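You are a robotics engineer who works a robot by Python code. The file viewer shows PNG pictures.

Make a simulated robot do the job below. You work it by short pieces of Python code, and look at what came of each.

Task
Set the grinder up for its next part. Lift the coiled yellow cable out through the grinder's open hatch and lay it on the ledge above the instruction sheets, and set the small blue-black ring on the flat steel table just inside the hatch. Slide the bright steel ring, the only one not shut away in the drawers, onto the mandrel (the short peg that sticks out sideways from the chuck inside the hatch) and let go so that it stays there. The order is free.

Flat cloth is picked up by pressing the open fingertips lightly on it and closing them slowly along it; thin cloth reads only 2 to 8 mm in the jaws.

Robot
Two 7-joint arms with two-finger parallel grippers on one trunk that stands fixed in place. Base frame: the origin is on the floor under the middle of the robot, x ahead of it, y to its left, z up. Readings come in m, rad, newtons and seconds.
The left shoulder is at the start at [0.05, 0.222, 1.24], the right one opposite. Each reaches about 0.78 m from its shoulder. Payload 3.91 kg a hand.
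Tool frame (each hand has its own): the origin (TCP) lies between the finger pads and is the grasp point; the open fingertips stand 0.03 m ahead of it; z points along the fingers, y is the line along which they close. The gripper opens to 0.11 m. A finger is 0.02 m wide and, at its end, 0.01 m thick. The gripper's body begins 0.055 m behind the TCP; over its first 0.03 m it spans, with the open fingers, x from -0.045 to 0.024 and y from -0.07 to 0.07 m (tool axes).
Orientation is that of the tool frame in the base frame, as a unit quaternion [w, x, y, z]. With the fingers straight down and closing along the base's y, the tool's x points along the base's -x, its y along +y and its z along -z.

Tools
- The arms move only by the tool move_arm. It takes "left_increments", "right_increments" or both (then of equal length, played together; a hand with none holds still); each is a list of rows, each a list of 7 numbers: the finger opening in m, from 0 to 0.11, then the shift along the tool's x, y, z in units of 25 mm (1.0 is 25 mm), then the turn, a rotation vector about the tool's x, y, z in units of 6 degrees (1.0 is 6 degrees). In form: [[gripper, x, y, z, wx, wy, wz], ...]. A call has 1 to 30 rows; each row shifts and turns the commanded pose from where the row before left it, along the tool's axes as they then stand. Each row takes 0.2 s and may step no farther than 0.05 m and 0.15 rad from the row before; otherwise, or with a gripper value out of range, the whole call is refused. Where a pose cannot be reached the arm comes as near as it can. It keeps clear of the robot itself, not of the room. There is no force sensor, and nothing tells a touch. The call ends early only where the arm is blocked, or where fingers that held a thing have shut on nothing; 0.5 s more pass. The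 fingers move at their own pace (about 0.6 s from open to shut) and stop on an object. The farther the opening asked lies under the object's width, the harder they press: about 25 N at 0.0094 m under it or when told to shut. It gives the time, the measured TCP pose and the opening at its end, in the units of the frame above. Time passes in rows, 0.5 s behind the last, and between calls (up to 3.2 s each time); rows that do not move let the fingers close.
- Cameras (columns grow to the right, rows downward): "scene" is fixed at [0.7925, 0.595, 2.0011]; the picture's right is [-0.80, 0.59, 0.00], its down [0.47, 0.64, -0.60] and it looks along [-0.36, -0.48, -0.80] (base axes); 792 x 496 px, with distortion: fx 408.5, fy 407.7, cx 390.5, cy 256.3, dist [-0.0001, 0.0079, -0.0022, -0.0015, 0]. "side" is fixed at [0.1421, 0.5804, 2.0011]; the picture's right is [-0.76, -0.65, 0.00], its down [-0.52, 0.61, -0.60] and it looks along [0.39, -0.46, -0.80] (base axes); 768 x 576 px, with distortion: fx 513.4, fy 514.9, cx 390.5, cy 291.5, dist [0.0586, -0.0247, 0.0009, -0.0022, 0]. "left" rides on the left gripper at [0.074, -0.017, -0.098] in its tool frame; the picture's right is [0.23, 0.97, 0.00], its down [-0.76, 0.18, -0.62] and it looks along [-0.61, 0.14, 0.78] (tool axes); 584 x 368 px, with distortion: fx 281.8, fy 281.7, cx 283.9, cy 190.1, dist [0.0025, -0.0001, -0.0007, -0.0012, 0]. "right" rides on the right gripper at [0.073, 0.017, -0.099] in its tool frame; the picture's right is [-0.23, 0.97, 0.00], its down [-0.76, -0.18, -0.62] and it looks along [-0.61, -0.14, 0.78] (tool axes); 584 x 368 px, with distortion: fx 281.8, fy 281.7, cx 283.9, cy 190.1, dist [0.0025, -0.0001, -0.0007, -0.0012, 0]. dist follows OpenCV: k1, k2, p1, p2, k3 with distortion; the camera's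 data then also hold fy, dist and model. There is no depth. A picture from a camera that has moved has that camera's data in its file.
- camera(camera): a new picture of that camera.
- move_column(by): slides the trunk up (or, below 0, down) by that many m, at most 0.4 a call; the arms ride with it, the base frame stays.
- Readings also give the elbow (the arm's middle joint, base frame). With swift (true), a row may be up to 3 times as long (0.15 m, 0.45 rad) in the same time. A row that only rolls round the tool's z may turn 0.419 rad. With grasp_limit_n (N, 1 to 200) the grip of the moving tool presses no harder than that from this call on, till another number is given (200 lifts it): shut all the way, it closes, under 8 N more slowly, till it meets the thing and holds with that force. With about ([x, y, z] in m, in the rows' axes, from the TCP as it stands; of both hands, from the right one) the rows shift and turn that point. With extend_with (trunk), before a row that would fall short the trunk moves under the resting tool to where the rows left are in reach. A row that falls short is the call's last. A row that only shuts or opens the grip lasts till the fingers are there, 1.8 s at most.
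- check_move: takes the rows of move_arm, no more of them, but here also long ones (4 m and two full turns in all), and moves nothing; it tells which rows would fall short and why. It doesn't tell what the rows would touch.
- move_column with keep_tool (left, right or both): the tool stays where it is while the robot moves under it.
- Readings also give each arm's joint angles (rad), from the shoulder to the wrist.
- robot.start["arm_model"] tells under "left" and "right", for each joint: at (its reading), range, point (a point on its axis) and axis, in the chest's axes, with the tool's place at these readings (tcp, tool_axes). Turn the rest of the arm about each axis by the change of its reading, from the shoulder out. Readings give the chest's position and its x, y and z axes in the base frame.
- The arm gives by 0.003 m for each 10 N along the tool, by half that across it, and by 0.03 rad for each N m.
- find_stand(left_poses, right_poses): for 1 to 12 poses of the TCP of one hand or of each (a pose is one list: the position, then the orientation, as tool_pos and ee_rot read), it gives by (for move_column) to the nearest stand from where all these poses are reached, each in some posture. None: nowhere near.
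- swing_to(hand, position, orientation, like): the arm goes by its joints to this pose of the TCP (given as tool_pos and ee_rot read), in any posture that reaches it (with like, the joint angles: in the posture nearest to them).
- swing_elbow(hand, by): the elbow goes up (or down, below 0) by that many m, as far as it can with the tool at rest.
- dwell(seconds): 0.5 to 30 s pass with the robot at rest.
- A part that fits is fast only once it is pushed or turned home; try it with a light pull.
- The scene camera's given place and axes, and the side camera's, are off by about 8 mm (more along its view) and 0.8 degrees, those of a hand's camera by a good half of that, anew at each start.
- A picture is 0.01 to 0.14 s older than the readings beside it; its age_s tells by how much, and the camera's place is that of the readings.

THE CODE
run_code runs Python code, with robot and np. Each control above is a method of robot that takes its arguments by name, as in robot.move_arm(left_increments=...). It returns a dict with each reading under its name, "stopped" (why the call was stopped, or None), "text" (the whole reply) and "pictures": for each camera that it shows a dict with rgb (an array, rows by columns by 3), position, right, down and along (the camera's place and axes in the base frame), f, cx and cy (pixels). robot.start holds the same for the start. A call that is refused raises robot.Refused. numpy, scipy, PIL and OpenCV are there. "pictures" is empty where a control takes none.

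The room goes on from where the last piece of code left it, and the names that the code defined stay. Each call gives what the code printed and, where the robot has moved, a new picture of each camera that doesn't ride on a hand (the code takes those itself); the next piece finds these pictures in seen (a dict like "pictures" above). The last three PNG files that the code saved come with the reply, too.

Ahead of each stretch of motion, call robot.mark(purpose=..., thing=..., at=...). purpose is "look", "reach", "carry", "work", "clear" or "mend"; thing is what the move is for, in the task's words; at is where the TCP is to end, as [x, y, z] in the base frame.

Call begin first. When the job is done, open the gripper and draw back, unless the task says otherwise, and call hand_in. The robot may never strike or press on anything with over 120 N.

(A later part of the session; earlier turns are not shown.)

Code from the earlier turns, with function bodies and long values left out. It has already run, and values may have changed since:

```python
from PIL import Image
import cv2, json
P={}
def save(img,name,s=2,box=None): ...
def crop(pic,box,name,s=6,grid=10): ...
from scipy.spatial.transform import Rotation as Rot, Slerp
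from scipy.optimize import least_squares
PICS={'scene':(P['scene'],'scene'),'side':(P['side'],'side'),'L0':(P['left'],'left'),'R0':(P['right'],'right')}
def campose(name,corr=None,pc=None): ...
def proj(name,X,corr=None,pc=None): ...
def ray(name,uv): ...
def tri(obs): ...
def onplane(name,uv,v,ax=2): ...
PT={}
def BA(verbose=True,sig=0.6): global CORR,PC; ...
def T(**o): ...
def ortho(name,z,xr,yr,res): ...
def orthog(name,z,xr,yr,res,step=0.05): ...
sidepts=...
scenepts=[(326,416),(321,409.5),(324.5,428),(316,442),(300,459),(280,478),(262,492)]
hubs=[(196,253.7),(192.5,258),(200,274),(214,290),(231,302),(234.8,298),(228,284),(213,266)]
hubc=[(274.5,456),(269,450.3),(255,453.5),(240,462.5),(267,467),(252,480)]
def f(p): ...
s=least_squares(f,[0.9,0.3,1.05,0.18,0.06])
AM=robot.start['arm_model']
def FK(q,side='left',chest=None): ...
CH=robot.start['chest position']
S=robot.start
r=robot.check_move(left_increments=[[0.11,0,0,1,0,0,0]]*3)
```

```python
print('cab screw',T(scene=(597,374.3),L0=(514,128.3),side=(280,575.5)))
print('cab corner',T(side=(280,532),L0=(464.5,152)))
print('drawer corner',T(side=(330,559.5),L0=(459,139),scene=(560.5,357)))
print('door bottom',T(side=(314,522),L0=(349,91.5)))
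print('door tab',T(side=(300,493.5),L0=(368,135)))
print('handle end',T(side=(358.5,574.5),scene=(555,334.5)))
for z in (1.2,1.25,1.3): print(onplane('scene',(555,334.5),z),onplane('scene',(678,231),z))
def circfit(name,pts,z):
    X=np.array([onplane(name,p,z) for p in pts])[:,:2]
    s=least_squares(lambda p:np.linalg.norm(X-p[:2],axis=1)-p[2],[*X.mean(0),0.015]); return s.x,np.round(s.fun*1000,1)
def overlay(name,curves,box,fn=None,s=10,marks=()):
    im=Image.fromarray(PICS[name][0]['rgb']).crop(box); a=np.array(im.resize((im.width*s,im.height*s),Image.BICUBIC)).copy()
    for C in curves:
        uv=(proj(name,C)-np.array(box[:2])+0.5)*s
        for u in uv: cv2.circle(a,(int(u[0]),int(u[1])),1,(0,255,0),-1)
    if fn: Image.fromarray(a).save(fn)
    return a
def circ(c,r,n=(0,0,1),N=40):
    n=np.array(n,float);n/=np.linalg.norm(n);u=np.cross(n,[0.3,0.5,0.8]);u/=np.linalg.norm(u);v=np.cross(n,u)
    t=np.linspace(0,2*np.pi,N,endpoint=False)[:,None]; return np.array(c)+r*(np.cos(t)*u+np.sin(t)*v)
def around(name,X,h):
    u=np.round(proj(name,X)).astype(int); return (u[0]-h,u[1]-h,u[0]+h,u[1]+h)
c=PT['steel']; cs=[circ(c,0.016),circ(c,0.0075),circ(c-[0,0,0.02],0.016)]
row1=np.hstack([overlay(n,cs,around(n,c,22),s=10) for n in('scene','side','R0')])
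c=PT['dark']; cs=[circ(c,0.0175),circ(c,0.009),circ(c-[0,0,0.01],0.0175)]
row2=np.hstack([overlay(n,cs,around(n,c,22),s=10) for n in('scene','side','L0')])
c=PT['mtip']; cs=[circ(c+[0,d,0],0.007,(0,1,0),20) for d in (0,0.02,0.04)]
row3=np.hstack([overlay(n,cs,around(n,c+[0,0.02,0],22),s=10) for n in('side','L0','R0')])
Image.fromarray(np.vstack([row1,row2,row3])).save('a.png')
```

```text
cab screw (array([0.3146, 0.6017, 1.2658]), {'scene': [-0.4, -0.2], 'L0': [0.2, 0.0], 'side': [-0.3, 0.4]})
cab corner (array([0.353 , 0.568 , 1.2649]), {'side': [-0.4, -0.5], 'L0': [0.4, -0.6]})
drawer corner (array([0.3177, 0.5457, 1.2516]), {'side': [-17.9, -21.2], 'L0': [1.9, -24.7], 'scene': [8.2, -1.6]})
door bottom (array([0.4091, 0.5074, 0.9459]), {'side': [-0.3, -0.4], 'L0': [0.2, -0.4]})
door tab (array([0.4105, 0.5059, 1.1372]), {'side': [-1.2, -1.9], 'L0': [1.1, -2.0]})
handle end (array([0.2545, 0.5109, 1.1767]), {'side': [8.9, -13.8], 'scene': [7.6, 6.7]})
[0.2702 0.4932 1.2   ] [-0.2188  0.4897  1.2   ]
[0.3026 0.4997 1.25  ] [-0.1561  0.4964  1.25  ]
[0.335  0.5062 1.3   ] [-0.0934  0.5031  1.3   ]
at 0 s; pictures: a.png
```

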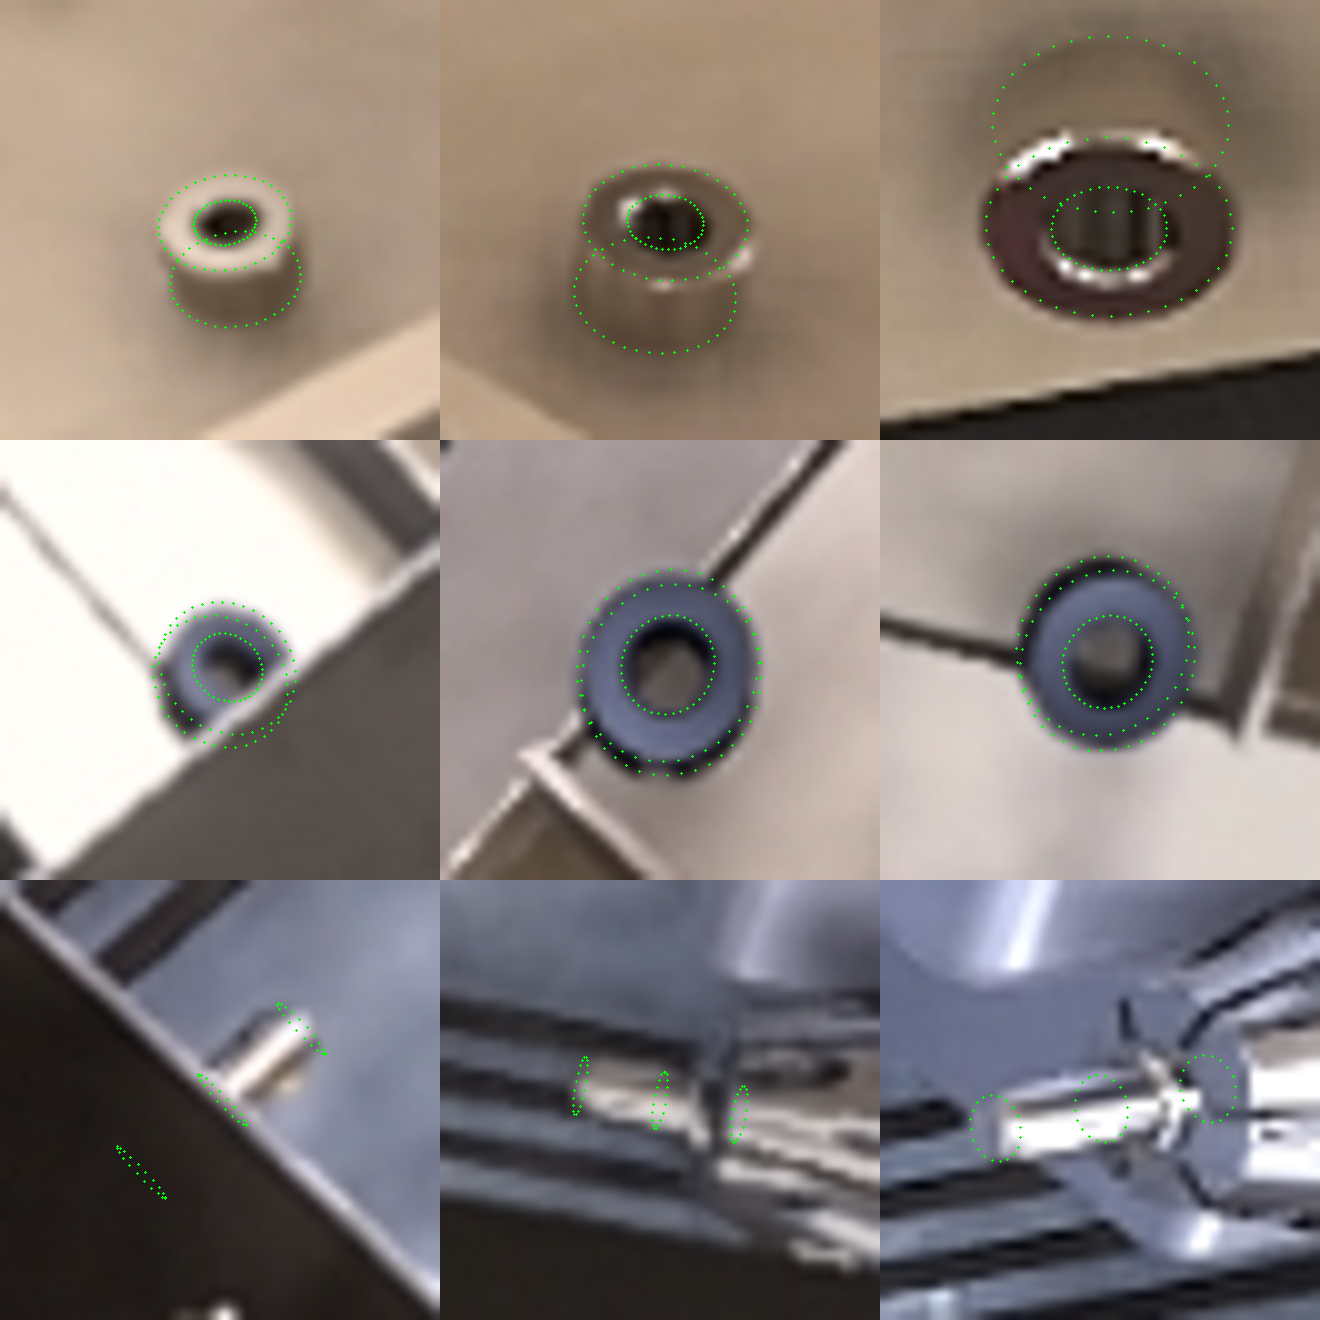

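```python
BOX={'wall':((0.393,0.076,0.9),(1.0,0.104,1.376)),'lamp':((0.57,0.1,1.26),(0.69,0.115,1.33)),
'ledge':((0.393,-0.56,0.0),(0.65,0.08,1.264)),'step':((0.644,-0.56,0.0),(1.0,0.1,1.376)),'bbox':((0.67,0.02,1.37),(0.73,0.115,1.425)),
'tower':((0.73,-0.4,1.37),(1.0,-0.06,2.0)),
'red':((0.465,-0.265,1.26),(0.5,-0.198,1.335)),'black':((0.48,-0.42,1.26),(0.62,-0.31,1.42)),
'door':((0.405,0.503,0.9),(1.1,0.9,1.36)),'cab':((-0.3,0.53,0.0),(0.355,1.0,1.27)),'handles':((-0.23,0.485,0.6),(0.29,0.54,1.23)),
'sill':((0.39,0.1,0.0),(0.48,0.6,0.95)),'table':((0.478,0.1,0.0),(0.592,0.6,0.964)),'lip':((0.578,0.1,0.0),(0.592,0.6,0.976)),
'tray':((0.315,0.187,0.93),(0.39,0.467,0.95)),'trayF':((0.314,0.187,0.93),(0.319,0.467,0.981)),'trayL':((0.315,0.463,0.93),(0.393,0.467,0.98)),'trayR':((0.315,0.185,0.93),(0.426,0.192,0.98)),
'wheel':((0.738,0.12,0.8),(1.15,0.305,1.23)),'nozzle':((0.685,0.275,1.185),(0.8,0.312,1.31)),
'chuck':((0.645,0.476,1.005),(0.71,0.6,1.075)),'mand':((0.669,0.444,1.032),(0.684,0.48,1.047))}
def boxpts(lo,hi,n=4):
    g=np.stack(np.meshgrid(*[np.linspace(l,h,n) for l,h in zip(lo,hi)]),-1).reshape(-1,3); return g
def handpts(w,side='left'):
    sg=-1 if side=='left' else 1
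    parts={'f1':(boxpts((-.01,w/2,-.02),(.01,w/2+.011,.03)),0),'f2':(boxpts((-.01,-w/2-.011,-.02),(.01,-w/2,.03)),0),
     'f1b':(boxpts((-.013,w/2,-.06),(.013,w/2+.026,-.02),3),0),'f2b':(boxpts((-.013,-w/2-.026,-.06),(.013,-w/2,-.02),3),0),
     'body':(boxpts((-.045,-.07,-.11),(.024,.07,-.055),5),0),'cam':(boxpts((.056,-.045,-.135),(.108,.008,-.082),3),0),
     'neck':(np.array([[0,0,z] for z in(-.12,-.15)]),0.048),'wrist':(np.array([[0,0,-.19]]),0.056)}
    return parts
def bdist(X,lo,hi):
    d=np.maximum(np.array(lo)-X,X-np.array(hi)); return np.linalg.norm(np.maximum(d,0),axis=1)+np.minimum(d.max(1),0)
def clear(p,R,w,q=None,side='left',extra=None,skip=(),n=3):
    parts={k:(p+v@R.T,r) for k,(v,r) in handpts(w,side).items()}
    if extra is not None: parts['load']=(p+extra@R.T,0)
    if q is not None:
        J=FK(q,side)[2]; t=np.linspace(0,1,12)[:,None]
        parts['upper']=(J[1]+t*(J[3]-J[1]),0.056); parts['fore']=(J[3]+t*(J[5]-J[3]),0.045)
    out=[(round(float(bdist(X,*b).min()-r),3),k,bn) for k,(X,r) in parts.items() for bn,b in BOX.items() if k not in skip]
    return sorted(out)[:n]
def Rt(psi,th):
    psi,th=np.radians([psi,th]); z=np.array([np.sin(th)*np.cos(psi),np.sin(th)*np.sin(psi),-np.cos(th)]);x=np.array([np.cos(th)*np.cos(psi),np.cos(th)*np.sin(psi),np.sin(th)])
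    return np.array([x,np.cross(z,x),z]).T
def Rm(phi,th):
    phi,th=np.radians([phi,th]); h=np.array([np.cos(phi),0,-np.sin(phi)]);a=np.array([0,1.,0])
    z=np.sin(th)*h+np.cos(th)*a;x=np.cos(th)*h-np.sin(th)*a
    return np.array([x,np.cross(z,x),z]).T
def IK(p,R,q0,side='left',it=60):
    q=np.array(q0,float); lim=np.array(AM[side]['range'])
    for _ in range(it):
        pp,RR,J,A=FK(q,side); e=np.r_[p-pp,0.3*Rot.from_matrix(R@RR.T).as_rotvec()]
        if np.linalg.norm(e)<1e-5: break
        Jm=np.vstack([np.cross(A,pp-J).T,0.3*A.T]); free=np.ones(7,bool)
        for _ in range(3):
            Jf=Jm*free; dq=Jf.T@np.linalg.solve(Jf@Jf.T+1e-4*np.eye(6),e)
            bad=((q<=lim[:,0])&(dq<0))|((q>=lim[:,1])&(dq>0))
            if not bad.any():break
            free&=~bad
        q=np.clip(q+dq*min(1,0.2/np.abs(dq).max()),lim[:,0],lim[:,1])
    return q,np.linalg.norm(e)
def swivel(q,side='left'):
    J=FK(q,side)[2]; u=J[5]-J[1];u/=np.linalg.norm(u); up=np.array([0,0,1.])-u[2]*u;up/=np.linalg.norm(up); l=np.cross(up,u); e=J[3]-J[1]
    return np.degrees(np.arctan2(e@l,e@up))
def IKs(p,R,sw,q0,side='left'):
    lim=np.array(AM[side]['range'])
    def f(q):
        pp,RR,J,A=FK(q,side); return np.r_[p-pp,0.3*Rot.from_matrix(R@RR.T).as_rotvec(),0.0002*((swivel(q,side)-sw+180)%360-180)]
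    s=least_squares(f,np.clip(q0,lim[:,0]+1e-3,lim[:,1]-1e-3),bounds=(lim[:,0],lim[:,1])); return s.x,np.linalg.norm(s.fun[:6])
q0=np.array(S['left_joint angles']); print('swivel now',swivel(q0))
poses={'ring':(np.array([0.499,-0.048,1.295]),Rt(-20,45),0.06),'mand':(np.array([0.6766,0.435,1.04])-Rm(35,45)@[-0.005,0,0.024],Rm(35,45),0.034),
'cable+':(np.array([0.536,0.35,0.997]),Rt(90,0),0.08),'cable-':(np.array([0.536,0.35,0.997]),Rt(-90,0),0.08),
'lay+':(np.array([0.52,-0.03,1.297]),Rt(90,0),0.08),'lay-':(np.array([0.52,-0.03,1.297]),Rt(-90,0),0.08),'dark':(np.array([0.387,0.436,0.982]),Rt(-90,0),0.06)}
for k,(p,R,w) in poses.items():
    print(k)
    for sw in (0,25,50,90,130,170):
        best=None
        for j5,j6 in ((0,1.2),(0,-1.2),(1.5,1),(-1.5,1)):
            q,e=IKs(p,R,sw,[1.8,0.2,1.5-np.radians(sw),1.3,j5,j6,0])
            if best is None or e<best[1]-1e-4: best=(q,e)
        q,e=best
        print('  ',sw,round(swivel(q)),np.round(q,2),round(e,4),np.round(FK(q)[2][3],2),clear(p,R,w,q,skip=('f1','f2','f1b','f2b')))
```

```text
swivel now -51.823121351885796
ring
   0 0 [ 2.86 -0.19 -2.56  1.61 -0.42  0.46  0.56] 0.0 [0.15 0.16 1.52] [(0.021, 'body', 'wall'), (0.038, 'body', 'ledge'), (0.041, 'wrist', 'wall')]
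   25 25 [ 2.66  0.04 -2.27  1.61 -1.08  0.68  0.99] 0.0 [0.2  0.22 1.5 ] [(0.021, 'body', 'wall'), (0.038, 'body', 'ledge'), (0.041, 'wrist', 'wall')]
   50 50 [ 2.39  0.2  -1.92  1.61 -1.47  0.99  1.12] 0.0 [0.26 0.26 1.45] [(0.021, 'body', 'wall'), (0.032, 'fore', 'wall'), (0.038, 'body', 'ledge')]
   90 90 [ 1.89  0.22 -1.32  1.61 -1.93  1.49  1.05] 0.0 [0.33 0.27 1.34] [(-0.003, 'fore', 'wall'), (0.021, 'body', 'wall'), (0.038, 'body', 'ledge')]
   130 130 [ 1.46 -0.03 -0.77  1.61 -2.46  1.9   0.75] 0.0 [0.35 0.2  1.22] [(-0.015, 'fore', 'wall'), (0.021, 'body', 'wall'), (0.024, 'fore', 'ledge')]
   170 146 [ 1.34 -0.18 -0.59  1.61 -2.72  2.01  0.57] 0.0008 [0.34 0.16 1.19] [(-0.008, 'fore', 'wall'), (0.004, 'fore', 'ledge'), (0.021, 'body', 'wall')]
mand
   0 -35 [ 1.79 -0.19  2.57  1.08 -1.3   0.4   0.26] 0.0001 [0.34 0.18 1.29] [(0.031, 'body', 'lip'), (0.032, 'cam', 'wheel'), (0.034, 'upper', 'wall')]
   25 -35 [ 1.79 -0.19  2.57  1.08 -1.3   0.4   0.26] 0.0001 [0.34 0.18 1.29] [(0.031, 'body', 'lip'), (0.032, 'cam', 'wheel'), (0.034, 'upper', 'wall')]
   50 -35 [ 1.79 -0.19  2.57  1.08 -1.3   0.4   0.26] 0.0002 [0.34 0.18 1.29] [(0.031, 'body', 'lip'), (0.032, 'cam', 'wheel'), (0.034, 'upper', 'wall')]
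   90 90 [ 1.33  0.64 -1.54  1.09  0.26 -1.28  2.77] 0.0 [0.29 0.38 1.18] [(0.031, 'body', 'lip'), (0.032, 'cam', 'wheel'), (0.042, 'body', 'table')]
   130 130 [ 0.95  0.49 -0.73  1.09 -0.23 -1.28  2.39] 0.0 [0.28 0.35 1.1 ] [(0.031, 'body', 'lip'), (0.032, 'cam', 'wheel'), (0.042, 'body', 'table')]
   170 170 [ 0.81  0.17 -0.07  1.09 -0.71 -1.12  2.05] 0.0 [0.28 0.27 1.05] [(0.026, 'upper', 'trayF'), (0.031, 'body', 'lip'), (0.032, 'cam', 'wheel')]
cable+
   0 -32 [ 1.96 -0.06  2.57  1.2   0.69  0.96  0.93] 0.0001 [0.33 0.22 1.34] [(0.045, 'cam', 'door'), (0.071, 'upper', 'wall'), (0.076, 'body', 'lip')]
   25 -32 [ 1.96 -0.06  2.57  1.2   0.69  0.96  0.93] 0.0002 [0.33 0.22 1.34] [(0.045, 'cam', 'door'), (0.071, 'upper', 'wall'), (0.076, 'body', 'lip')]
   50 50 [ 1.92  0.69 -2.46  1.2   2.11 -1.1  -1.31] 0.0 [0.28 0.4  1.31] [(0.045, 'cam', 'door'), (0.06, 'upper', 'handles'), (0.068, 'fore', 'handles')]
   90 90 [ 1.43  0.85 -1.53  1.2   1.51 -1.48 -1.21] 0.0 [0.26 0.43 1.21] [(-0.003, 'upper', 'handles'), (0.008, 'fore', 'handles'), (0.042, 'upper', 'cab')]
   130 130 [ 0.97  0.66 -0.62  1.2   0.92 -1.85 -1.35] 0.0 [0.26 0.4  1.12] [(0.034, 'upper', 'handles'), (0.045, 'cam', 'door'), (0.045, 'fore', 'handles')]
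   170 154 [ 0.86  0.45 -0.21  1.2  -2.64  2.01  1.59] 0.0005 [0.27 0.35 1.08] [(0.045, 'cam', 'door'), (0.054, 'upper', 'trayF'), (0.065, 'fore', 'trayF')]
cable-
   0 -32 [ 1.96 -0.06  2.57  1.2   0.69  0.96 -2.21] 0.0001 [0.33 0.22 1.34] [(0.071, 'upper', 'wall'), (0.076, 'body', 'lip'), (0.08, 'body', 'mand')]
   25 -32 [ 1.96 -0.06  2.57  1.2  -2.45 -0.96  0.93] 0.0002 [0.33 0.22 1.34] [(0.071, 'upper', 'wall'), (0.076, 'body', 'lip'), (0.08, 'body', 'mand')]
   50 50 [ 1.92  0.68 -2.46  1.2  -1.03  1.1  -1.31] 0.0 [0.28 0.4  1.31] [(0.06, 'upper', 'handles'), (0.068, 'fore', 'handles'), (0.076, 'body', 'lip')]
   90 90 [ 1.43  0.85 -1.53  1.2  -1.63  1.48 -1.21] 0.0 [0.26 0.43 1.21] [(-0.003, 'upper', 'handles'), (0.008, 'fore', 'handles'), (0.042, 'upper', 'cab')]
   130 130 [ 0.97  0.66 -0.62  1.2  -2.23  1.85 -1.35] 0.0 [0.26 0.4  1.12] [(0.034, 'upper', 'handles'), (0.045, 'fore', 'handles'), (0.076, 'body', 'lip')]
   170 154 [ 0.86  0.45 -0.21  1.2  -2.64  2.01 -1.55] 0.0005 [0.27 0.35 1.08] [(0.054, 'upper', 'trayF'), (0.065, 'fore', 'trayF'), (0.076, 'body', 'lip')]
lay+
   0 19 [ 2.03 -0.4   0.51  0.03  2.86  2.01  2.02] 0.0259 [0.29 0.11 1.38] [(0.001, 'fore', 'wall'), (0.003, 'cam', 'wall'), (0.046, 'upper', 'wall')]
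   25 25 [ 2.13 -0.39 -2.45  0.19  2.72 -1.91 -1.04] 0.0 [0.29 0.1  1.37] [(0.003, 'cam', 'wall'), (0.005, 'fore', 'wall'), (0.049, 'upper', 'wall')]
   50 50 [ 2.1  -0.36 -2.03  0.19  2.3  -1.94 -1.  ] 0.0 [0.29 0.1  1.37] [(0.003, 'cam', 'wall'), (0.003, 'fore', 'wall'), (0.047, 'upper', 'wall')]
   90 90 [ 2.03 -0.35 -1.36  0.19  1.62 -2.   -0.97] 0.0 [0.29 0.1  1.37] [(-0.0, 'fore', 'wall'), (0.003, 'cam', 'wall'), (0.044, 'upper', 'wall')]
   130 130 [ 2.03 -0.38 -1.27  0.14  1.51 -2.01 -1.  ] 0.0002 [0.29 0.09 1.37] [(0.003, 'cam', 'wall'), (0.003, 'fore', 'wall'), (0.048, 'upper', 'wall')]
   170 170 [ 2.11 -0.4  -2.43  0.14  2.69 -1.94 -1.05] 0.0002 [0.29 0.09 1.37] [(0.003, 'cam', 'wall'), (0.003, 'fore', 'wall'), (0.048, 'upper', 'wall')]
lay-
   0 -61 [ 2.01 -0.4  -0.86  0.1   1.09 -2.01  2.11] 0.0068 [0.29 0.09 1.37] [(0.004, 'fore', 'wall'), (0.05, 'upper', 'wall'), (0.054, 'body', 'step')]
   25 25 [ 2.12 -0.4  -2.46  0.16 -0.42  1.93 -1.04] 0.0 [0.29 0.1  1.37] [(0.004, 'fore', 'wall'), (0.049, 'upper', 'wall'), (0.054, 'body', 'step')]
   50 50 [ 2.09 -0.37 -2.03  0.16 -0.85  1.95 -1.01] 0.0 [0.29 0.1  1.37] [(0.003, 'fore', 'wall'), (0.048, 'upper', 'wall'), (0.054, 'body', 'step')]
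   90 90 [ 2.03 -0.37 -1.35  0.16 -1.54  2.   -0.99] 0.0 [0.29 0.1  1.37] [(0.002, 'fore', 'wall'), (0.047, 'upper', 'wall'), (0.054, 'body', 'step')]
   130 101 [ 2.02 -0.38 -1.16  0.15 -1.74  2.01 -1.  ] 0.0027 [0.29 0.1  1.37] [(0.002, 'fore', 'wall'), (0.047, 'upper', 'wall'), (0.054, 'body', 'step')]
   170 170 [ 2.11 -0.4  -2.43  0.14  2.69 -1.94  2.1 ] 0.0001 [0.29 0.09 1.37] [(0.003, 'fore', 'wall'), (0.048, 'upper', 'wall'), (0.054, 'body', 'step')]
dark
   0 -20 [ 2.21  0.19  2.57  1.75  0.66  0.59 -2.64] 0.0002 [0.29 0.29 1.4 ] [(0.013, 'wrist', 'door'), (0.021, 'neck', 'door'), (0.022, 'body', 'door')]
   25 -20 [ 2.21  0.19  2.57  1.75 -2.48 -0.59  0.5 ] 0.0004 [0.29 0.29 1.4 ] [(0.013, 'wrist', 'door'), (0.021, 'neck', 'door'), (0.022, 'body', 'door')]
   50 69 [ 2.21  1.31 -2.57  1.75 -1.48  1.18 -1.23] 0.0002 [0.13 0.51 1.28] [(-0.035, 'fore', 'handles'), (-0.031, 'upper', 'cab'), (-0.02, 'fore', 'cab')]
   90 90 [ 0.88  1.39 -1.02  1.75 -1.71  1.46 -1.23] 0.0 [0.11 0.51 1.21] [(-0.08, 'upper', 'handles'), (-0.069, 'fore', 'handles'), (-0.038, 'upper', 'cab')]
   130 130 [ 0.27  0.91  0.03  1.75 -2.18  1.97 -1.43] 0.0 [0.12 0.46 1.07] [(-0.028, 'upper', 'handles'), (-0.017, 'fore', 'handles'), (0.013, 'wrist', 'door')]
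   170 134 [ 0.27  0.86  0.07  1.75 -2.24  2.01 -1.47] 0.0005 [0.12 0.45 1.06] [(-0.019, 'upper', 'handles'), (-0.008, 'fore', 'handles'), (0.013, 'wrist', 'door')]
at 0 s; pictures: none, as the robot has not moved
```

```python
BOX['lip']=((0.580,0.1,0.0),(0.598,0.6,0.971)); BOX['table']=((0.476,0.1,0.0),(0.598,0.6,0.965))
LIM=np.array(AM['left']['range'])
def wrap(a): return (a+np.pi)%(2*np.pi)-np.pi
def IKfree(p,R,sw):
    W=p-R[:,2]*0.19
    def f(a):
        q=np.r_[a,0,0,0]; return np.r_[FK(q)[2][5]-W,0.002*((swivel(q)-sw+180)%360-180)]
    a=least_squares(f,[1.5+0.7*np.cos(np.radians(sw)),0.3,np.radians(sw%360-180),1.3],bounds=([-2,-1.5,-4,0.03],[4,1.55,4,2.6])).x
    def g(b): return Rot.from_matrix(R@FK(np.r_[a,b])[1].T).as_rotvec()
    for s0 in ([0,-1,0],[1.5,-1,2],[-1.5,-1,-2]):
        s=least_squares(g,s0)
        if s.cost<1e-8:break
    b=wrap(s.x); b2=wrap(np.array([b[0]+np.pi,-b[1],b[2]+np.pi]))
    if b[1]>0:b,b2=b2,b
    return np.r_[a,b],np.r_[a,b2]
def marg(q): return np.minimum(q-LIM[:,0],LIM[:,1]-q).min()
poses={'cable40':(np.array([0.536,0.34,0.997]),Rt(90,40),0.065),'cable30':(np.array([0.536,0.345,0.997]),Rt(90,30),0.065),
'precable':(np.array([0.53,0.34,1.1]),Rt(90,35),0.065),
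'lay35':(np.array([0.53,-0.127,1.297]),Rt(-12,35),0.065),
'ring':(np.array([0.499,-0.05,1.295]),Rt(-10,42),0.05),
'mand25':(np.array([0.6766,0.44,1.04])-Rm(25,42)@[-0.005,0,0.024],Rm(25,42),0.034),
'mand40':(np.array([0.6766,0.44,1.04])-Rm(40,42)@[-0.005,0,0.024],Rm(40,42),0.034),
'dark':(np.array([0.387,0.428,0.982]),Rt(80,35),0.05),'dark_b':(np.array([0.387,0.428,0.982]),Rt(-100,-30),0.05)}
for k,(p,R,w) in poses.items():
    print(k)
    for sw in (30,50,70,90,110,130,150,170):
        a,b=IKfree(p,R,sw)
        print('  ',sw,np.round(a,2),round(marg(a),2),np.round(b[4:],2),round(marg(b),2),np.round(FK(a)[2][3],2),clear(p,R,w,a,skip=('f1','f2','f1b','f2b'),n=2))
```

```text
7  1.36  1.08 -1.96 -1.  ] 0.05 [-2.06  1.96  2.14] 0.05 [0.29 0.4  1.25] [(0.036, 'upper', 'handles'), (0.047, 'fore', 'handles')]
   110 [ 1.33  0.64 -1.13  1.36  0.74 -2.13 -1.15] -0.13 [-2.4   2.13  1.99] -0.13 [0.29 0.39 1.19] [(0.044, 'upper', 'handles'), (0.055, 'fore', 'handles')]
   130 [ 1.12  0.51 -0.74  1.36  0.34 -2.25 -1.39] -0.24 [-2.8   2.25  1.75] -0.24 [0.3  0.36 1.14] [(0.067, 'wrist', 'lamp'), (0.071, 'wrist', 'wall')]
   150 [ 1.    0.33 -0.41  1.36 -0.11 -2.27 -1.68] -0.27 [3.03 2.27 1.47] -0.27 [0.3  0.31 1.1 ] [(0.067, 'upper', 'trayF'), (0.067, 'wrist', 'lamp')]
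   170 [ 0.94  0.12 -0.13  1.36 -0.55 -2.2  -1.94] -0.19 [2.59 2.2  1.2 ] -0.19 [0.3  0.26 1.08] [(0.047, 'upper', 'trayF'), (0.058, 'fore', 'trayF')]
lay35
   30 [ 2.4  -0.27 -2.15  0.95  2.22 -1.11 -2.29] 0.13 [-0.93  1.11  0.86] 0.13 [0.25 0.13 1.44] [(0.011, 'body', 'red'), (0.052, 'body', 'ledge')]
   50 [ 2.25 -0.21 -1.87  0.95  1.88 -1.26 -2.21] 0.19 [-1.27  1.26  0.94] 0.19 [0.28 0.14 1.42] [(0.011, 'body', 'red'), (0.042, 'fore', 'wall')]
   70 [ 2.09 -0.18 -1.59  0.95  1.56 -1.42 -2.18] 0.22 [-1.58  1.42  0.96] 0.22 [0.3  0.15 1.39] [(0.011, 'body', 'red'), (0.017, 'fore', 'wall')]
   90 [ 1.93 -0.2  -1.3   0.95  1.25 -1.58 -2.21] 0.2 [-1.89  1.58  0.93] 0.2 [0.32 0.14 1.35] [(0.0, 'fore', 'wall'), (0.011, 'body', 'red')]
   110 [ 1.79 -0.26 -1.03  0.95  0.94 -1.72 -2.28] 0.14 [-2.2   1.72  0.86] 0.14 [0.32 0.13 1.31] [(-0.002, 'fore', 'wall'), (0.011, 'body', 'red')]
   130 [ 1.66 -0.36 -0.75  0.95  0.6  -1.83 -2.4 ] 0.04 [-2.54  1.83  0.74] 0.04 [0.32 0.1  1.28] [(0.008, 'fore', 'wall'), (0.011, 'body', 'red')]
   150 [ 1.56 -0.49 -0.48  0.95  0.25 -1.9  -2.56] -0.09 [-2.89  1.9   0.59] -0.09 [0.31 0.07 1.26] [(0.011, 'body', 'red'), (0.025, 'fore', 'ledge')]
   170 [ 1.5  -0.64 -0.21  0.95 -0.12 -1.91 -2.73] -0.24 [3.02 1.91 0.42] -0.24 [0.29 0.04 1.24] [(0.011, 'body', 'red'), (0.033, 'fore', 'ledge')]
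ring
   30 [ 2.58  0.02 -2.16  1.52  1.97 -0.92 -1.98] 0.39 [-1.17  0.92  1.16] 0.39 [0.22 0.21 1.49] [(0.038, 'body', 'wall'), (0.042, 'body', 'ledge')]
   50 [ 2.37  0.12 -1.89  1.52  1.69 -1.15 -1.91] 0.52 [-1.46  1.15  1.23] 0.52 [0.26 0.24 1.45] [(0.038, 'body', 'wall'), (0.042, 'body', 'ledge')]
   70 [ 2.13  0.16 -1.6   1.52  1.43 -1.4  -1.91] 0.56 [-1.71  1.4   1.23] 0.56 [0.3  0.25 1.4 ] [(0.02, 'fore', 'wall'), (0.038, 'body', 'wall')]
   90 [ 1.89  0.13 -1.3   1.52  1.19 -1.63 -1.97] 0.37 [-1.95  1.63  1.17] 0.37 [0.33 0.24 1.34] [(-0.002, 'fore', 'wall'), (0.038, 'body', 'wall')]
   110 [ 1.68  0.04 -1.03  1.52  0.92 -1.84 -2.09] 0.16 [-2.23  1.84  1.05] 0.16 [0.35 0.22 1.28] [(-0.013, 'fore', 'wall'), (0.038, 'body', 'wall')]
   130 [ 1.49 -0.11 -0.78  1.52  0.6  -2.01 -2.28] -0.0 [-2.54  2.01  0.86] -0.0 [0.34 0.18 1.23] [(-0.011, 'fore', 'wall'), (0.016, 'fore', 'ledge')]
   150 [ 1.35 -0.3  -0.55  1.52  0.23 -2.11 -2.54] -0.1 [-2.91  2.11  0.61] -0.1 [0.33 0.13 1.2 ] [(0.004, 'fore', 'wall'), (0.007, 'fore', 'ledge')]
   170 [ 1.24 -0.51 -0.33  1.52 -0.17 -2.12 -2.82] -0.11 [2.97 2.12 0.32] -0.11 [0.3  0.07 1.18] [(0.022, 'fore', 'ledge'), (0.033, 'fore', 'wall')]
mand25
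   30 [ 1.77  0.36 -2.7   1.08  0.8  -1.06 -2.79] -0.14 [-2.34  1.06  0.35] -0.14 [0.33 0.32 1.28] [(0.026, 'body', 'lip'), (0.031, 'body', 'table')]
   50 [ 1.66  0.51 -2.35  1.08  0.57 -1.17 -2.95] 0.06 [-2.57  1.17  0.2 ] 0.21 [0.32 0.35 1.25] [(0.026, 'body', 'lip'), (0.031, 'body', 'table')]
   70 [ 1.49  0.61 -1.96  1.08  0.33 -1.25 -3.12] -0.12 [-2.81  1.25  0.02] 0.05 [0.3  0.38 1.21] [(0.026, 'body', 'lip'), (0.031, 'body', 'table')]
   90 [ 1.27  0.64 -1.53  1.08  0.09 -1.29  2.98] 0.03 [-3.05  1.29 -0.16] -0.19 [0.29 0.38 1.17] [(0.026, 'body', 'lip'), (0.031, 'body', 'table')]
   110 [ 1.06  0.59 -1.11  1.08 -0.16 -1.28  2.79] 0.21 [ 2.98  1.28 -0.35] -0.12 [0.28 0.37 1.13] [(0.026, 'body', 'lip'), (0.031, 'body', 'table')]
   130 [ 0.9   0.49 -0.72  1.08 -0.4  -1.23  2.6 ] 0.4 [ 2.74  1.23 -0.54] 0.12 [0.27 0.35 1.09] [(0.026, 'body', 'lip'), (0.031, 'body', 'table')]
   150 [ 0.8   0.34 -0.38  1.08 -0.63 -1.14  2.43] 0.57 [ 2.51  1.14 -0.71] 0.36 [0.27 0.31 1.06] [(0.026, 'body', 'lip'), (0.031, 'body', 'table')]
   170 [ 0.76  0.16 -0.07  1.08 -0.86 -1.02  2.28] 0.57 [ 2.28  1.02 -0.86] 0.57 [0.27 0.27 1.04] [(0.022, 'upper', 'trayF'), (0.025, 'fore', 'trayF')]
mand40
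   30 [ 1.79  0.34 -2.69  0.99  1.08 -1.    3.08] -0.13 [-2.06  1.   -0.07] -0.13 [0.33 0.31 1.29] [(0.022, 'cam', 'wheel'), (0.037, 'body', 'lip')]
   50 [ 1.69  0.47 -2.34  0.99  0.83 -1.13  2.97] 0.04 [-2.31  1.13 -0.18] 0.22 [0.32 0.34 1.26] [(0.022, 'cam', 'wheel'), (0.037, 'body', 'lip')]
   70 [ 1.54  0.56 -1.96  0.99  0.57 -1.24  2.83] 0.17 [-2.57  1.24 -0.31] 0.29 [0.31 0.36 1.23] [(0.022, 'cam', 'wheel'), (0.037, 'body', 'lip')]
   90 [ 1.35  0.59 -1.54  0.99  0.31 -1.31  2.67] 0.33 [-2.83  1.31 -0.47] 0.03 [0.3  0.37 1.18] [(0.022, 'cam', 'wheel'), (0.037, 'body', 'lip')]
   110 [ 1.16  0.55 -1.13  0.99  0.05 -1.34  2.5 ] 0.5 [-3.1   1.34 -0.64] -0.23 [0.29 0.36 1.14] [(0.022, 'cam', 'wheel'), (0.037, 'body', 'lip')]
   130 [ 1.01  0.46 -0.75  0.99 -0.22 -1.33  2.33] 0.67 [ 2.92  1.33 -0.81] -0.06 [0.29 0.34 1.11] [(0.022, 'cam', 'wheel'), (0.037, 'body', 'lip')]
   150 [ 0.91  0.32 -0.4   0.99 -0.48 -1.27  2.17] 0.72 [ 2.66  1.27 -0.98] 0.2 [0.29 0.31 1.08] [(0.022, 'cam', 'wheel'), (0.037, 'body', 'lip')]
   170 [ 0.87  0.16 -0.09  0.99 -0.74 -1.17  2.02] 0.56 [ 2.4   1.17 -1.12] 0.46 [0.29 0.27 1.07] [(0.022, 'cam', 'wheel'), (0.035, 'upper', 'trayF')]
dark
   30 [ 2.29  0.67 -3.05  2.01  1.28 -0.98 -0.56] -0.48 [-1.86  0.98  2.58] -0.48 [0.24 0.4  1.38] [(0.022, 'body', 'trayF'), (0.036, 'cam', 'door')]
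   50 [ 2.2   0.95 -2.78  2.01  1.15 -1.26 -0.67] -0.22 [-2.    1.26  2.47] -0.22 [0.21 0.46 1.33] [(0.022, 'body', 'trayF'), (0.035, 'fore', 'handles')]
   70 [ 1.85  1.19 -2.28  2.01  0.99 -1.52 -0.82] 0.28 [-2.15  1.52  2.32] 0.28 [0.17 0.49 1.26] [(-0.022, 'upper', 'handles'), (-0.021, 'fore', 'handles')]
   90 [ 1.    1.26 -1.28  2.01  0.8  -1.75 -1.01] 0.26 [-2.35  1.75  2.14] 0.26 [0.15 0.5  1.19] [(-0.07, 'upper', 'handles'), (-0.059, 'fore', 'handles')]
   110 [ 0.42  1.07 -0.54  2.01  0.55 -1.94 -1.25] 0.07 [-2.59  1.94  1.89] 0.07 [0.13 0.48 1.11] [(-0.049, 'upper', 'handles'), (-0.038, 'fore', 'handles')]
   130 [ 0.24  0.8  -0.2   2.01  0.24 -2.05 -1.55] -0.05 [-2.9   2.05  1.59] -0.05 [0.12 0.43 1.04] [(-0.004, 'upper', 'handles'), (0.007, 'fore', 'handles')]
   150 [ 0.21  0.51  0.01  2.01 -0.1  -2.07 -1.89] -0.07 [3.04 2.07 1.25] -0.18 [0.12 0.37 0.99] [(0.022, 'body', 'trayF'), (0.036, 'cam', 'door')]
   170 [ 0.24  0.22  0.2   2.01 -0.43 -1.99 -2.21] 0.01 [2.71 1.99 0.93] 0.01 [0.14 0.29 0.97] [(0.022, 'body', 'trayF'), (0.036, 'cam', 'door')]
dark_b
   30 [ 2.34  0.69 -3.08  1.99  1.36 -0.89  2.48] -0.52 [-1.78  0.89 -0.66] -0.52 [0.23 0.41 1.39] [(0.037, 'body', 'trayF'), (0.041, 'cam', 'trayF')]
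   50 [ 2.26  0.97 -2.82  1.99  1.22 -1.18  2.39] -0.26 [-1.92  1.18 -0.75] -0.26 [0.2  0.46 1.34] [(0.033, 'fore', 'handles'), (0.037, 'body', 'trayF')]
   70 [ 1.92  1.22 -2.33  1.99  1.07 -1.45  2.26] 0.24 [-2.07  1.45 -0.88] 0.24 [0.16 0.5  1.27] [(-0.022, 'upper', 'cab'), (-0.02, 'fore', 'handles')]
   90 [ 1.    1.28 -1.25  1.99  0.88 -1.69  2.1 ] 0.31 [-2.26  1.69 -1.04] 0.31 [0.14 0.5  1.19] [(-0.073, 'upper', 'handles'), (-0.062, 'fore', 'handles')]
   110 [ 0.41  1.09 -0.49  1.99  0.65 -1.9   1.88] 0.11 [-2.49  1.9  -1.26] 0.11 [0.12 0.48 1.11] [(-0.052, 'upper', 'handles'), (-0.041, 'fore', 'handles')]
   130 [ 0.25  0.82 -0.16  1.99  0.35 -2.04  1.6 ] -0.04 [-2.79  2.04 -1.55] -0.04 [0.12 0.44 1.05] [(-0.008, 'upper', 'handles'), (0.003, 'fore', 'handles')]
   150 [ 0.23  0.53  0.05  1.99  0.01 -2.1   1.26] -0.09 [-3.13  2.1  -1.88] -0.27 [0.13 0.37 1.  ] [(0.037, 'body', 'trayF'), (0.041, 'cam', 'trayF')]
   170 [ 0.27  0.24  0.23  1.99 -0.34 -2.05  0.93] -0.04 [ 2.8   2.05 -2.21] -0.04 [0.15 0.3  0.97] [(0.037, 'body', 'trayF'), (0.041, 'cam', 'trayF')]
at 0 s; pictures: none, as the robot has not moved
```

```python
BOX['back']=((0.92,-0.5,1.3),(1.1,0.9,2.0))
Rc=np.array([[0.23,0.97,0],[-0.76,0.18,-0.62],[-0.61,0.14,0.78]]).T
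CAMPTS=np.array([0.074,-0.017,-0.098])+boxpts((-.024,-.024,-.03),(.024,.024,.003),3)@Rc.T
def handpts(w,side='left'):
    return {'f1':(boxpts((-.01,w/2,-.02),(.01,w/2+.011,.03)),0),'f2':(boxpts((-.01,-w/2-.011,-.02),(.01,-w/2,.03)),0),
     'f1b':(boxpts((-.015,w/2,-.06),(.015,w/2+.018,-.02),3),0),'f2b':(boxpts((-.015,-w/2-.018,-.06),(.015,-w/2,-.02),3),0),
     'body':(boxpts((-.045,-.07,-.11),(.024,.07,-.055),5),0),'cam':(CAMPTS*([1,1,1] if side=='left' else [1,-1,1]),0),
     'neck':(np.array([[0,0,z] for z in(-.12,-.15)]),0.048),'wrist':(np.array([[0,0,-.19]]),0.056)}
def jpath(qa,qb,w,extra=None,n=13,show=True):
    pa,pb=FK(qa)[0],FK(qb)[0]; mc=(9,);md=0;sink=0
    for t in np.linspace(0,1,n):
        q=qa+t*(qb-qa); p,R,J,_=FK(q); u=pb-pa; s=np.clip((p-pa)@u/(u@u),0,1); d=np.linalg.norm(p-pa-s*u)
        c=clear(p,R,w,q,extra=extra,n=1)[0]; mc=min(mc,c);md=max(md,d);sink=max(sink,min(pa[2],pb[2])-p[2])
        if show: print(' ',np.round(p,2),np.round(R[:,2],1),'el',np.round(J[3],2),c)
    print('min',mc,'dev',round(md,3),'sink',round(sink,3))
qd=IKfree(np.array([0.387,0.415,1.06]),Rt(-90,-15),-38)[1]; print(qd)
qd2=IKfree(np.array([0.387,0.43,0.982]),Rt(-90,-15),-38)[1]; print(qd2)
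qp=IKfree(np.array([0.525,0.455,0.997]),Rt(-90,-15),-38)[1]; print(qp,clear(*FK(qp)[:2],0.05,qp,skip=('f1','f2')))
jpath(q0,qd,0.11)
qu=IKfree(np.array([0.50,0.33,1.33]),Rt(-60,0),-40)[1]; print(qu)
qr=IKfree(np.array([0.47,-0.045,1.38]),Rt(-10,42),40)[0]; print(qr)
jpath(qu,qr,0.05)
```

```text
[ 2.2891 -0.2313  2.4092  1.9304  0.771   0.6244 -2.5866]
[ 2.0864 -0.1331  2.4535  1.8689  0.9811  0.4808 -2.7401]
[ 1.8946  0.013   2.4365  1.1518  0.5578  0.838  -2.2028] [(0.019, 'body', 'door'), (0.031, 'neck', 'door'), (0.039, 'f1b', 'door')]
  [0.31 0.35 1.45] [-0. -0. -1.] el [0.17 0.14 1.5 ] (0.138, 'f1', 'door')
  [0.33 0.36 1.42] [ 0.  0. -1.] el [0.18 0.14 1.5 ] (0.099, 'f1', 'door')
  [0.35 0.37 1.39] [ 0.  0. -1.] el [0.19 0.14 1.49] (0.078, 'f1', 'door')
  [0.37 0.38 1.36] [ 0.  0. -1.] el [0.2  0.15 1.49] (0.086, 'f1b', 'door')
  [0.39 0.39 1.32] [ 0.   0.1 -1. ] el [0.21 0.15 1.48] (0.058, 'cam', 'door')
  [0.4  0.4  1.29] [ 0.   0.1 -1. ] el [0.22 0.15 1.48] (0.028, 'cam', 'door')
  [0.41 0.4  1.26] [ 0.   0.1 -1. ] el [0.23 0.15 1.47] (0.012, 'cam', 'door')
  [0.41 0.41 1.22] [ 0.   0.1 -1. ] el [0.24 0.16 1.46] (0.026, 'f2b', 'door')
  [0.42 0.41 1.19] [ 0.   0.1 -1. ] el [0.25 0.16 1.46] (0.023, 'f2', 'door')
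  [0.41 0.41 1.15] [ 0.   0.2 -1. ] el [0.26 0.16 1.45] (0.02, 'body', 'door')
  [0.41 0.41 1.12] [ 0.   0.2 -1. ] el [0.26 0.16 1.44] (0.021, 'body', 'door')
  [0.4  0.41 1.09] [ 0.   0.2 -1. ] el [0.27 0.16 1.43] (0.035, 'body', 'door')
  [0.39 0.41 1.06] [ 0.   0.3 -1. ] el [0.28 0.17 1.42] (0.047, 'f1', 'trayF')
min (0.012, 'cam', 'door') dev 0.062 sink 0
[ 2.4373 -0.1424  2.3109  0.9437  0.5917  1.7251 -1.5878]
[ 2.5902  0.0961 -1.927   1.3974  1.9715 -1.2062 -2.0833]
  [0.5  0.33 1.33] [ 0. -0. -1.] el [0.25 0.19 1.46] (0.102, 'body', 'door')
  [0.49 0.45 1.39] [ 0.3  0.3 -0.9] el [0.25 0.2  1.47] (0.025, 'f2', 'door')
  [0.43 0.55 1.49] [ 0.4  0.6 -0.7] el [0.24 0.21 1.47] (0.079, 'f1', 'door')
  [0.33 0.6  1.6 ] [ 0.3  0.9 -0.3] el [0.23 0.22 1.48] (0.168, 'upper', 'wall')
  [0.2  0.59 1.73] [0.  1.  0.1] el [0.22 0.22 1.49] (0.178, 'upper', 'wall')
  [0.08 0.5  1.83] [-0.3  0.8  0.5] el [0.21 0.22 1.49] (0.186, 'upper', 'wall')
  [-0.01  0.34  1.89] [-0.5  0.4  0.8] el [0.21 0.22 1.49] (0.191, 'upper', 'wall')
  [-0.04  0.15  1.9 ] [-0.6 -0.1  0.8] el [0.21 0.22 1.5 ] (0.194, 'upper', 'wall')
  [ 0.01 -0.03  1.85] [-0.4 -0.6  0.7] el [0.2  0.22 1.5 ] (0.195, 'upper', 'wall')
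  [ 0.11 -0.16  1.75] [-0.  -0.9  0.3] el [0.2  0.22 1.5 ] (0.195, 'upper', 'wall')
  [ 0.25 -0.21  1.62] [ 0.4 -0.9 -0.1] el [0.21 0.22 1.5 ] (0.194, 'upper', 'wall')
  [ 0.38 -0.16  1.49] [ 0.6 -0.6 -0.5] el [0.21 0.22 1.49] (0.138, 'f2', 'red')
  [ 0.47 -0.05  1.38] [ 0.7 -0.1 -0.7] el [0.21 0.23 1.49] (0.043, 'body', 'wall')
min (0.025, 'f2', 'door') dev 0.756 sink 0
at 0 s; pictures: none, as the robot has not moved
```

```python
def Rod(a,t):
    K=np.array([[0,-a[2],a[1]],[a[2],0,-a[0]],[-a[1],a[0],0]]); return np.eye(3)+np.sin(t)*K+(1-np.cos(t))*K@K
_M={s:(np.array(AM[s]['point']),np.array([np.array(a)/np.linalg.norm(a) for a in AM[s]['axis']]),np.array(AM[s]['at']),np.array(AM[s]['tcp']),np.array(AM[s]['tool_axes']).T) for s in AM}
def FK(q,side='left',chest=None):
    Pp,A,at,tcp,TA=_M[side]; R=np.eye(3); t=np.array(CH if chest is None else chest,float); pts=np.empty((7,3));axs=np.empty((7,3))
    for i in range(7):
        pts[i]=R@Pp[i]+t;axs[i]=R@A[i]; R=R@Rod(A[i],q[i]-at[i]); t=pts[i]-R@Pp[i]
    return R@tcp+t,R@TA,pts,axs
def fastclear(q,HP,HR):
    p,R,J,_=FK(q); t=np.linspace(0.2,1,6)[:,None]
    X=np.vstack([p+HP@R.T,J[1]+t*(J[3]-J[1]),J[3]+t*(J[5]-J[3])]); r=np.r_[HR,[0.056]*6,[0.045]*6]
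    d=np.maximum(BL[:,None]-X,X-BH[:,None]); d=np.linalg.norm(np.maximum(d,0),axis=2)+np.minimum(d.max(2),0)-r
    return d.min(),p,R,J
def hp(w,extra=None):
    h=handpts(w)
    if extra is not None: h['load']=(extra,0)
    return np.vstack([v for v,r in h.values()]),np.concatenate([[r]*len(v) for v,r in h.values()])
BL=np.array([b[0] for b in BOX.values()]);BH=np.array([b[1] for b in BOX.values()])
HP,HR=hp(0.055)
def segcost(qa,qb,n=11,want=0.06):
    o=[fastclear(qa+t*(qb-qa),HP,HR) for t in np.linspace(0,1,n)]
    c=np.array([x[0] for x in o]);p=np.array([x[1] for x in o]);W=np.array([x[3][5] for x in o]);E=np.array([x[3][3] for x in o])
    u=p[-1]-p[0]; s=np.clip((p-p[0])@u/(u@u),0,1); d=np.linalg.norm(p-p[0]-s[:,None]*u,axis=1)
    L=lambda X:np.linalg.norm(np.diff(X,axis=0),axis=1).sum()
    return L(p)+0.5*L(W)+0.2*L(E)+300*(np.maximum(want-c,0)**2).sum()+100*max(d.max()-0.14,0)**2
from scipy.optimize import minimize
Rd=Rt(-85,-15)
for pre in ([0.385,0.39,1.10],[0.375,0.385,1.10],[0.37,0.37,1.12]):
    qd=IKfree(np.array(pre),Rd,-35)[1]; print(qd); jpath(q0,qd,0.11,n=25,show=False)
qu=IKfree(np.array([0.49,0.38,1.14]),Rt(-90,-15),-38)[1]; print(qu)
res=[]
for fam in (0,1):
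    qr=IKfree(np.array([0.47,-0.045,1.39]),Rt(-10,42),40)[fam]
    for x0 in ([1.5,0.1,0,1.2,(qu[4]+qr[4])/2,(qu[5]+qr[5])/2,(qu[6]+qr[6])/2],[1.9,0.3,-1.5,0.8,qr[4],qr[5],qr[6]]):
        s=minimize(lambda v:segcost(qu,v)+segcost(v,qr),x0,bounds=[(a+0.15,b-0.15) for a,b in LIM],method='L-BFGS-B',options=dict(maxiter=40))
        print(fam,round(s.fun,3),np.round(s.x,2),np.round(FK(s.x)[0],2)); res.append((s.fun,s.x,qr))
_,qv,qr=min(res,key=lambda r:r[0])
jpath(qu,qv,0.055,n=9);jpath(qv,qr,0.055,n=9)
```

```text
[ 2.4331 -0.2798  2.468   1.9498  0.5676  0.7071 -2.3105]
min (0.028, 'cam', 'door') dev 0.049 sink 0
[ 2.4557 -0.2973  2.4757  1.997   0.5798  0.6903 -2.3255]
min (0.029, 'cam', 'door') dev 0.05 sink 0
[ 2.5303 -0.3425  2.4981  2.0238  0.5359  0.7374 -2.2767]
min (0.041, 'cam', 'door') dev 0.046 sink 0
[ 2.2991 -0.2431  2.4359  1.4745  0.4884  0.9973 -2.1782]
0 5.785 [ 2.82 -0.25  1.89  0.18 -1.46 -0.42  0.43] [0.38 0.08 1.92]
0 16.866 [ 2.82 -0.25  1.09  2.36  1.37 -1.86 -2.46] [-0.14  0.29  1.51]
1 9.575 [ 2.82 -0.25  0.09  1.4   2.71  1.86 -2.85] [0.02 0.18 1.81]
1 8.699 [ 2.82 -0.25  0.1   2.36  2.42  1.86  0.75] [-0.13  0.31  1.59]
  [0.49 0.38 1.14] [ 0.   0.3 -1. ] el [0.28 0.16 1.42] (0.076, 'fore', 'wall')
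  [0.55 0.44 1.25] [ 0.2  0.6 -0.8] el [0.27 0.16 1.44] (0.041, 'f2', 'door')
  [0.58 0.46 1.39] [ 0.5  0.8 -0.5] el [0.25 0.16 1.45] (0.012, 'f1', 'door')
  [0.59 0.45 1.54] [ 0.6  0.8 -0.1] el [0.24 0.16 1.47] (0.131, 'fore', 'wall')
  [0.58 0.4  1.68] [0.7 0.7 0.3] el [0.22 0.17 1.48] (0.154, 'upper', 'wall')
  [0.53 0.33 1.8 ] [0.7 0.4 0.6] el [0.2  0.17 1.49] (0.174, 'upper', 'wall')
  [0.48 0.24 1.87] [0.6 0.2 0.8] el [0.19 0.17 1.5 ] (0.193, 'upper', 'wall')
  [0.43 0.15 1.91] [ 0.6 -0.1  0.8] el [0.17 0.17 1.51] (0.207, 'upper', 'handles')
  [0.38 0.08 1.92] [ 0.7 -0.2  0.7] el [0.15 0.17 1.52] (0.207, 'upper', 'handles')
min (0.012, 'f1', 'door') dev 0.262 sink 0
  [0.38 0.08 1.92] [ 0.7 -0.2  0.7] el [0.15 0.17 1.52] (0.207, 'upper', 'handles')
  [0.37 0.18 1.93] [ 0.7 -0.1  0.7] el [0.15 0.18 1.52] (0.207, 'upper', 'handles')
  [0.31 0.24 1.95] [ 0.6 -0.   0.8] el [0.15 0.19 1.52] (0.207, 'upper', 'handles')
  [0.22 0.22 1.97] [ 0.5 -0.1  0.9] el [0.15 0.19 1.52] (0.207, 'upper', 'handles')
  [0.16 0.13 1.96] [ 0.4 -0.3  0.9] el [0.16 0.2  1.52] (0.207, 'upper', 'handles')
  [ 0.17 -0.01  1.9 ] [ 0.5 -0.5  0.7] el [0.17 0.2  1.52] (0.207, 'upper', 'handles')
  [ 0.26 -0.12  1.77] [ 0.7 -0.7  0.3] el [0.18 0.21 1.51] (0.207, 'upper', 'handles')
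  [ 0.39 -0.13  1.58] [ 0.8 -0.5 -0.3] el [0.2  0.22 1.5 ] (0.204, 'upper', 'wall')
  [ 0.47 -0.05  1.39] [ 0.7 -0.1 -0.7] el [0.21 0.23 1.49] (0.047, 'body', 'wall')
min (0.047, 'body', 'wall') dev 0.227 sink 0
at 0 s; pictures: none, as the robot has not moved
```

```python
def quat(R):
    x,y,z,w=Rot.from_matrix(R).as_quat(); return [w,x,y,z]
def pose(side='left'):
    w,x,y,z=S[side+'_ee_rot']; return np.array(S[side+'_tool_pos']),Rot.from_quat([x,y,z,w]).as_matrix()
def upd(r,side='left'):
    global S,CH
    S=r; CH=r['chest position']
    print('t',r['time_s'],'stopped',r['stopped'],'pos',r[side+'_tool_pos'],'w',r[side+'_grip_width'],'q',r[side+'_joint angles'],'elbow',r[side+'_elbow'],'chest',CH)
TP={}
def snap(name,cam='left'):
    PICS[name]=(robot.camera(camera=cam)['pictures'][cam],cam)
    if cam in('left','right'): TP[name]=pose(cam)
    return PICS[name][0]
pre=np.array([0.372,0.372,1.115]); qd=IKfree(pre,Rd,-35)[1]; print(qd)
robot.mark(purpose='reach',thing='small blue-black ring',at=[0.387,0.43,0.982])
r=robot.swing_to(hand='left',position=pre.tolist(),orientation=quat(Rd),like=qd.tolist()); upd(r); print(r['text'])
save(snap('L1')['rgb'],'a.png',2)
```

```text
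[ 2.5126 -0.3346  2.4966  2.017   0.5454  0.7264 -2.2824]
t 5.5 stopped None pos [0.3725, 0.3718, 1.1141] w 0.11 q [2.524, -0.325, 2.506, 2.014, 0.522, 0.726, -2.262] elbow [0.2309, 0.1376, 1.4635] chest [0.0001, -0.0002, 1.2425]
time_s: 5.5
left_tool_pos: [0.3725, 0.3718, 1.1141]
left_ee_rot: [-0.088, 0.732, -0.669, -0.096]
left_grip_width: 0.11
left_joint angles: [2.524, -0.325, 2.506, 2.014, 0.522, 0.726, -2.262]
left_elbow: [0.2309, 0.1376, 1.4635]
right_tool_pos: [0.3422, -0.0066, 1.4518]
right_ee_rot: [0.0, 0.001, 1.0, 0.001]
right_grip_width: 0.1099
right_joint angles: [2.667, 0.031, -1.89, 0.946, -0.511, 2.007, -2.161]
right_elbow: [0.1953, -0.2141, 1.5049]
trunk travel left (down, up): [-0.482, 0.0]
chest position: [0.0001, -0.0002, 1.2425]
chest axes: [[1.0, 0.0, 0.0], [0.0, 1.0, -0.0001], [0.0, 0.0001, 1.0]]
at 5 s; pictures: scene, side, a.png
```

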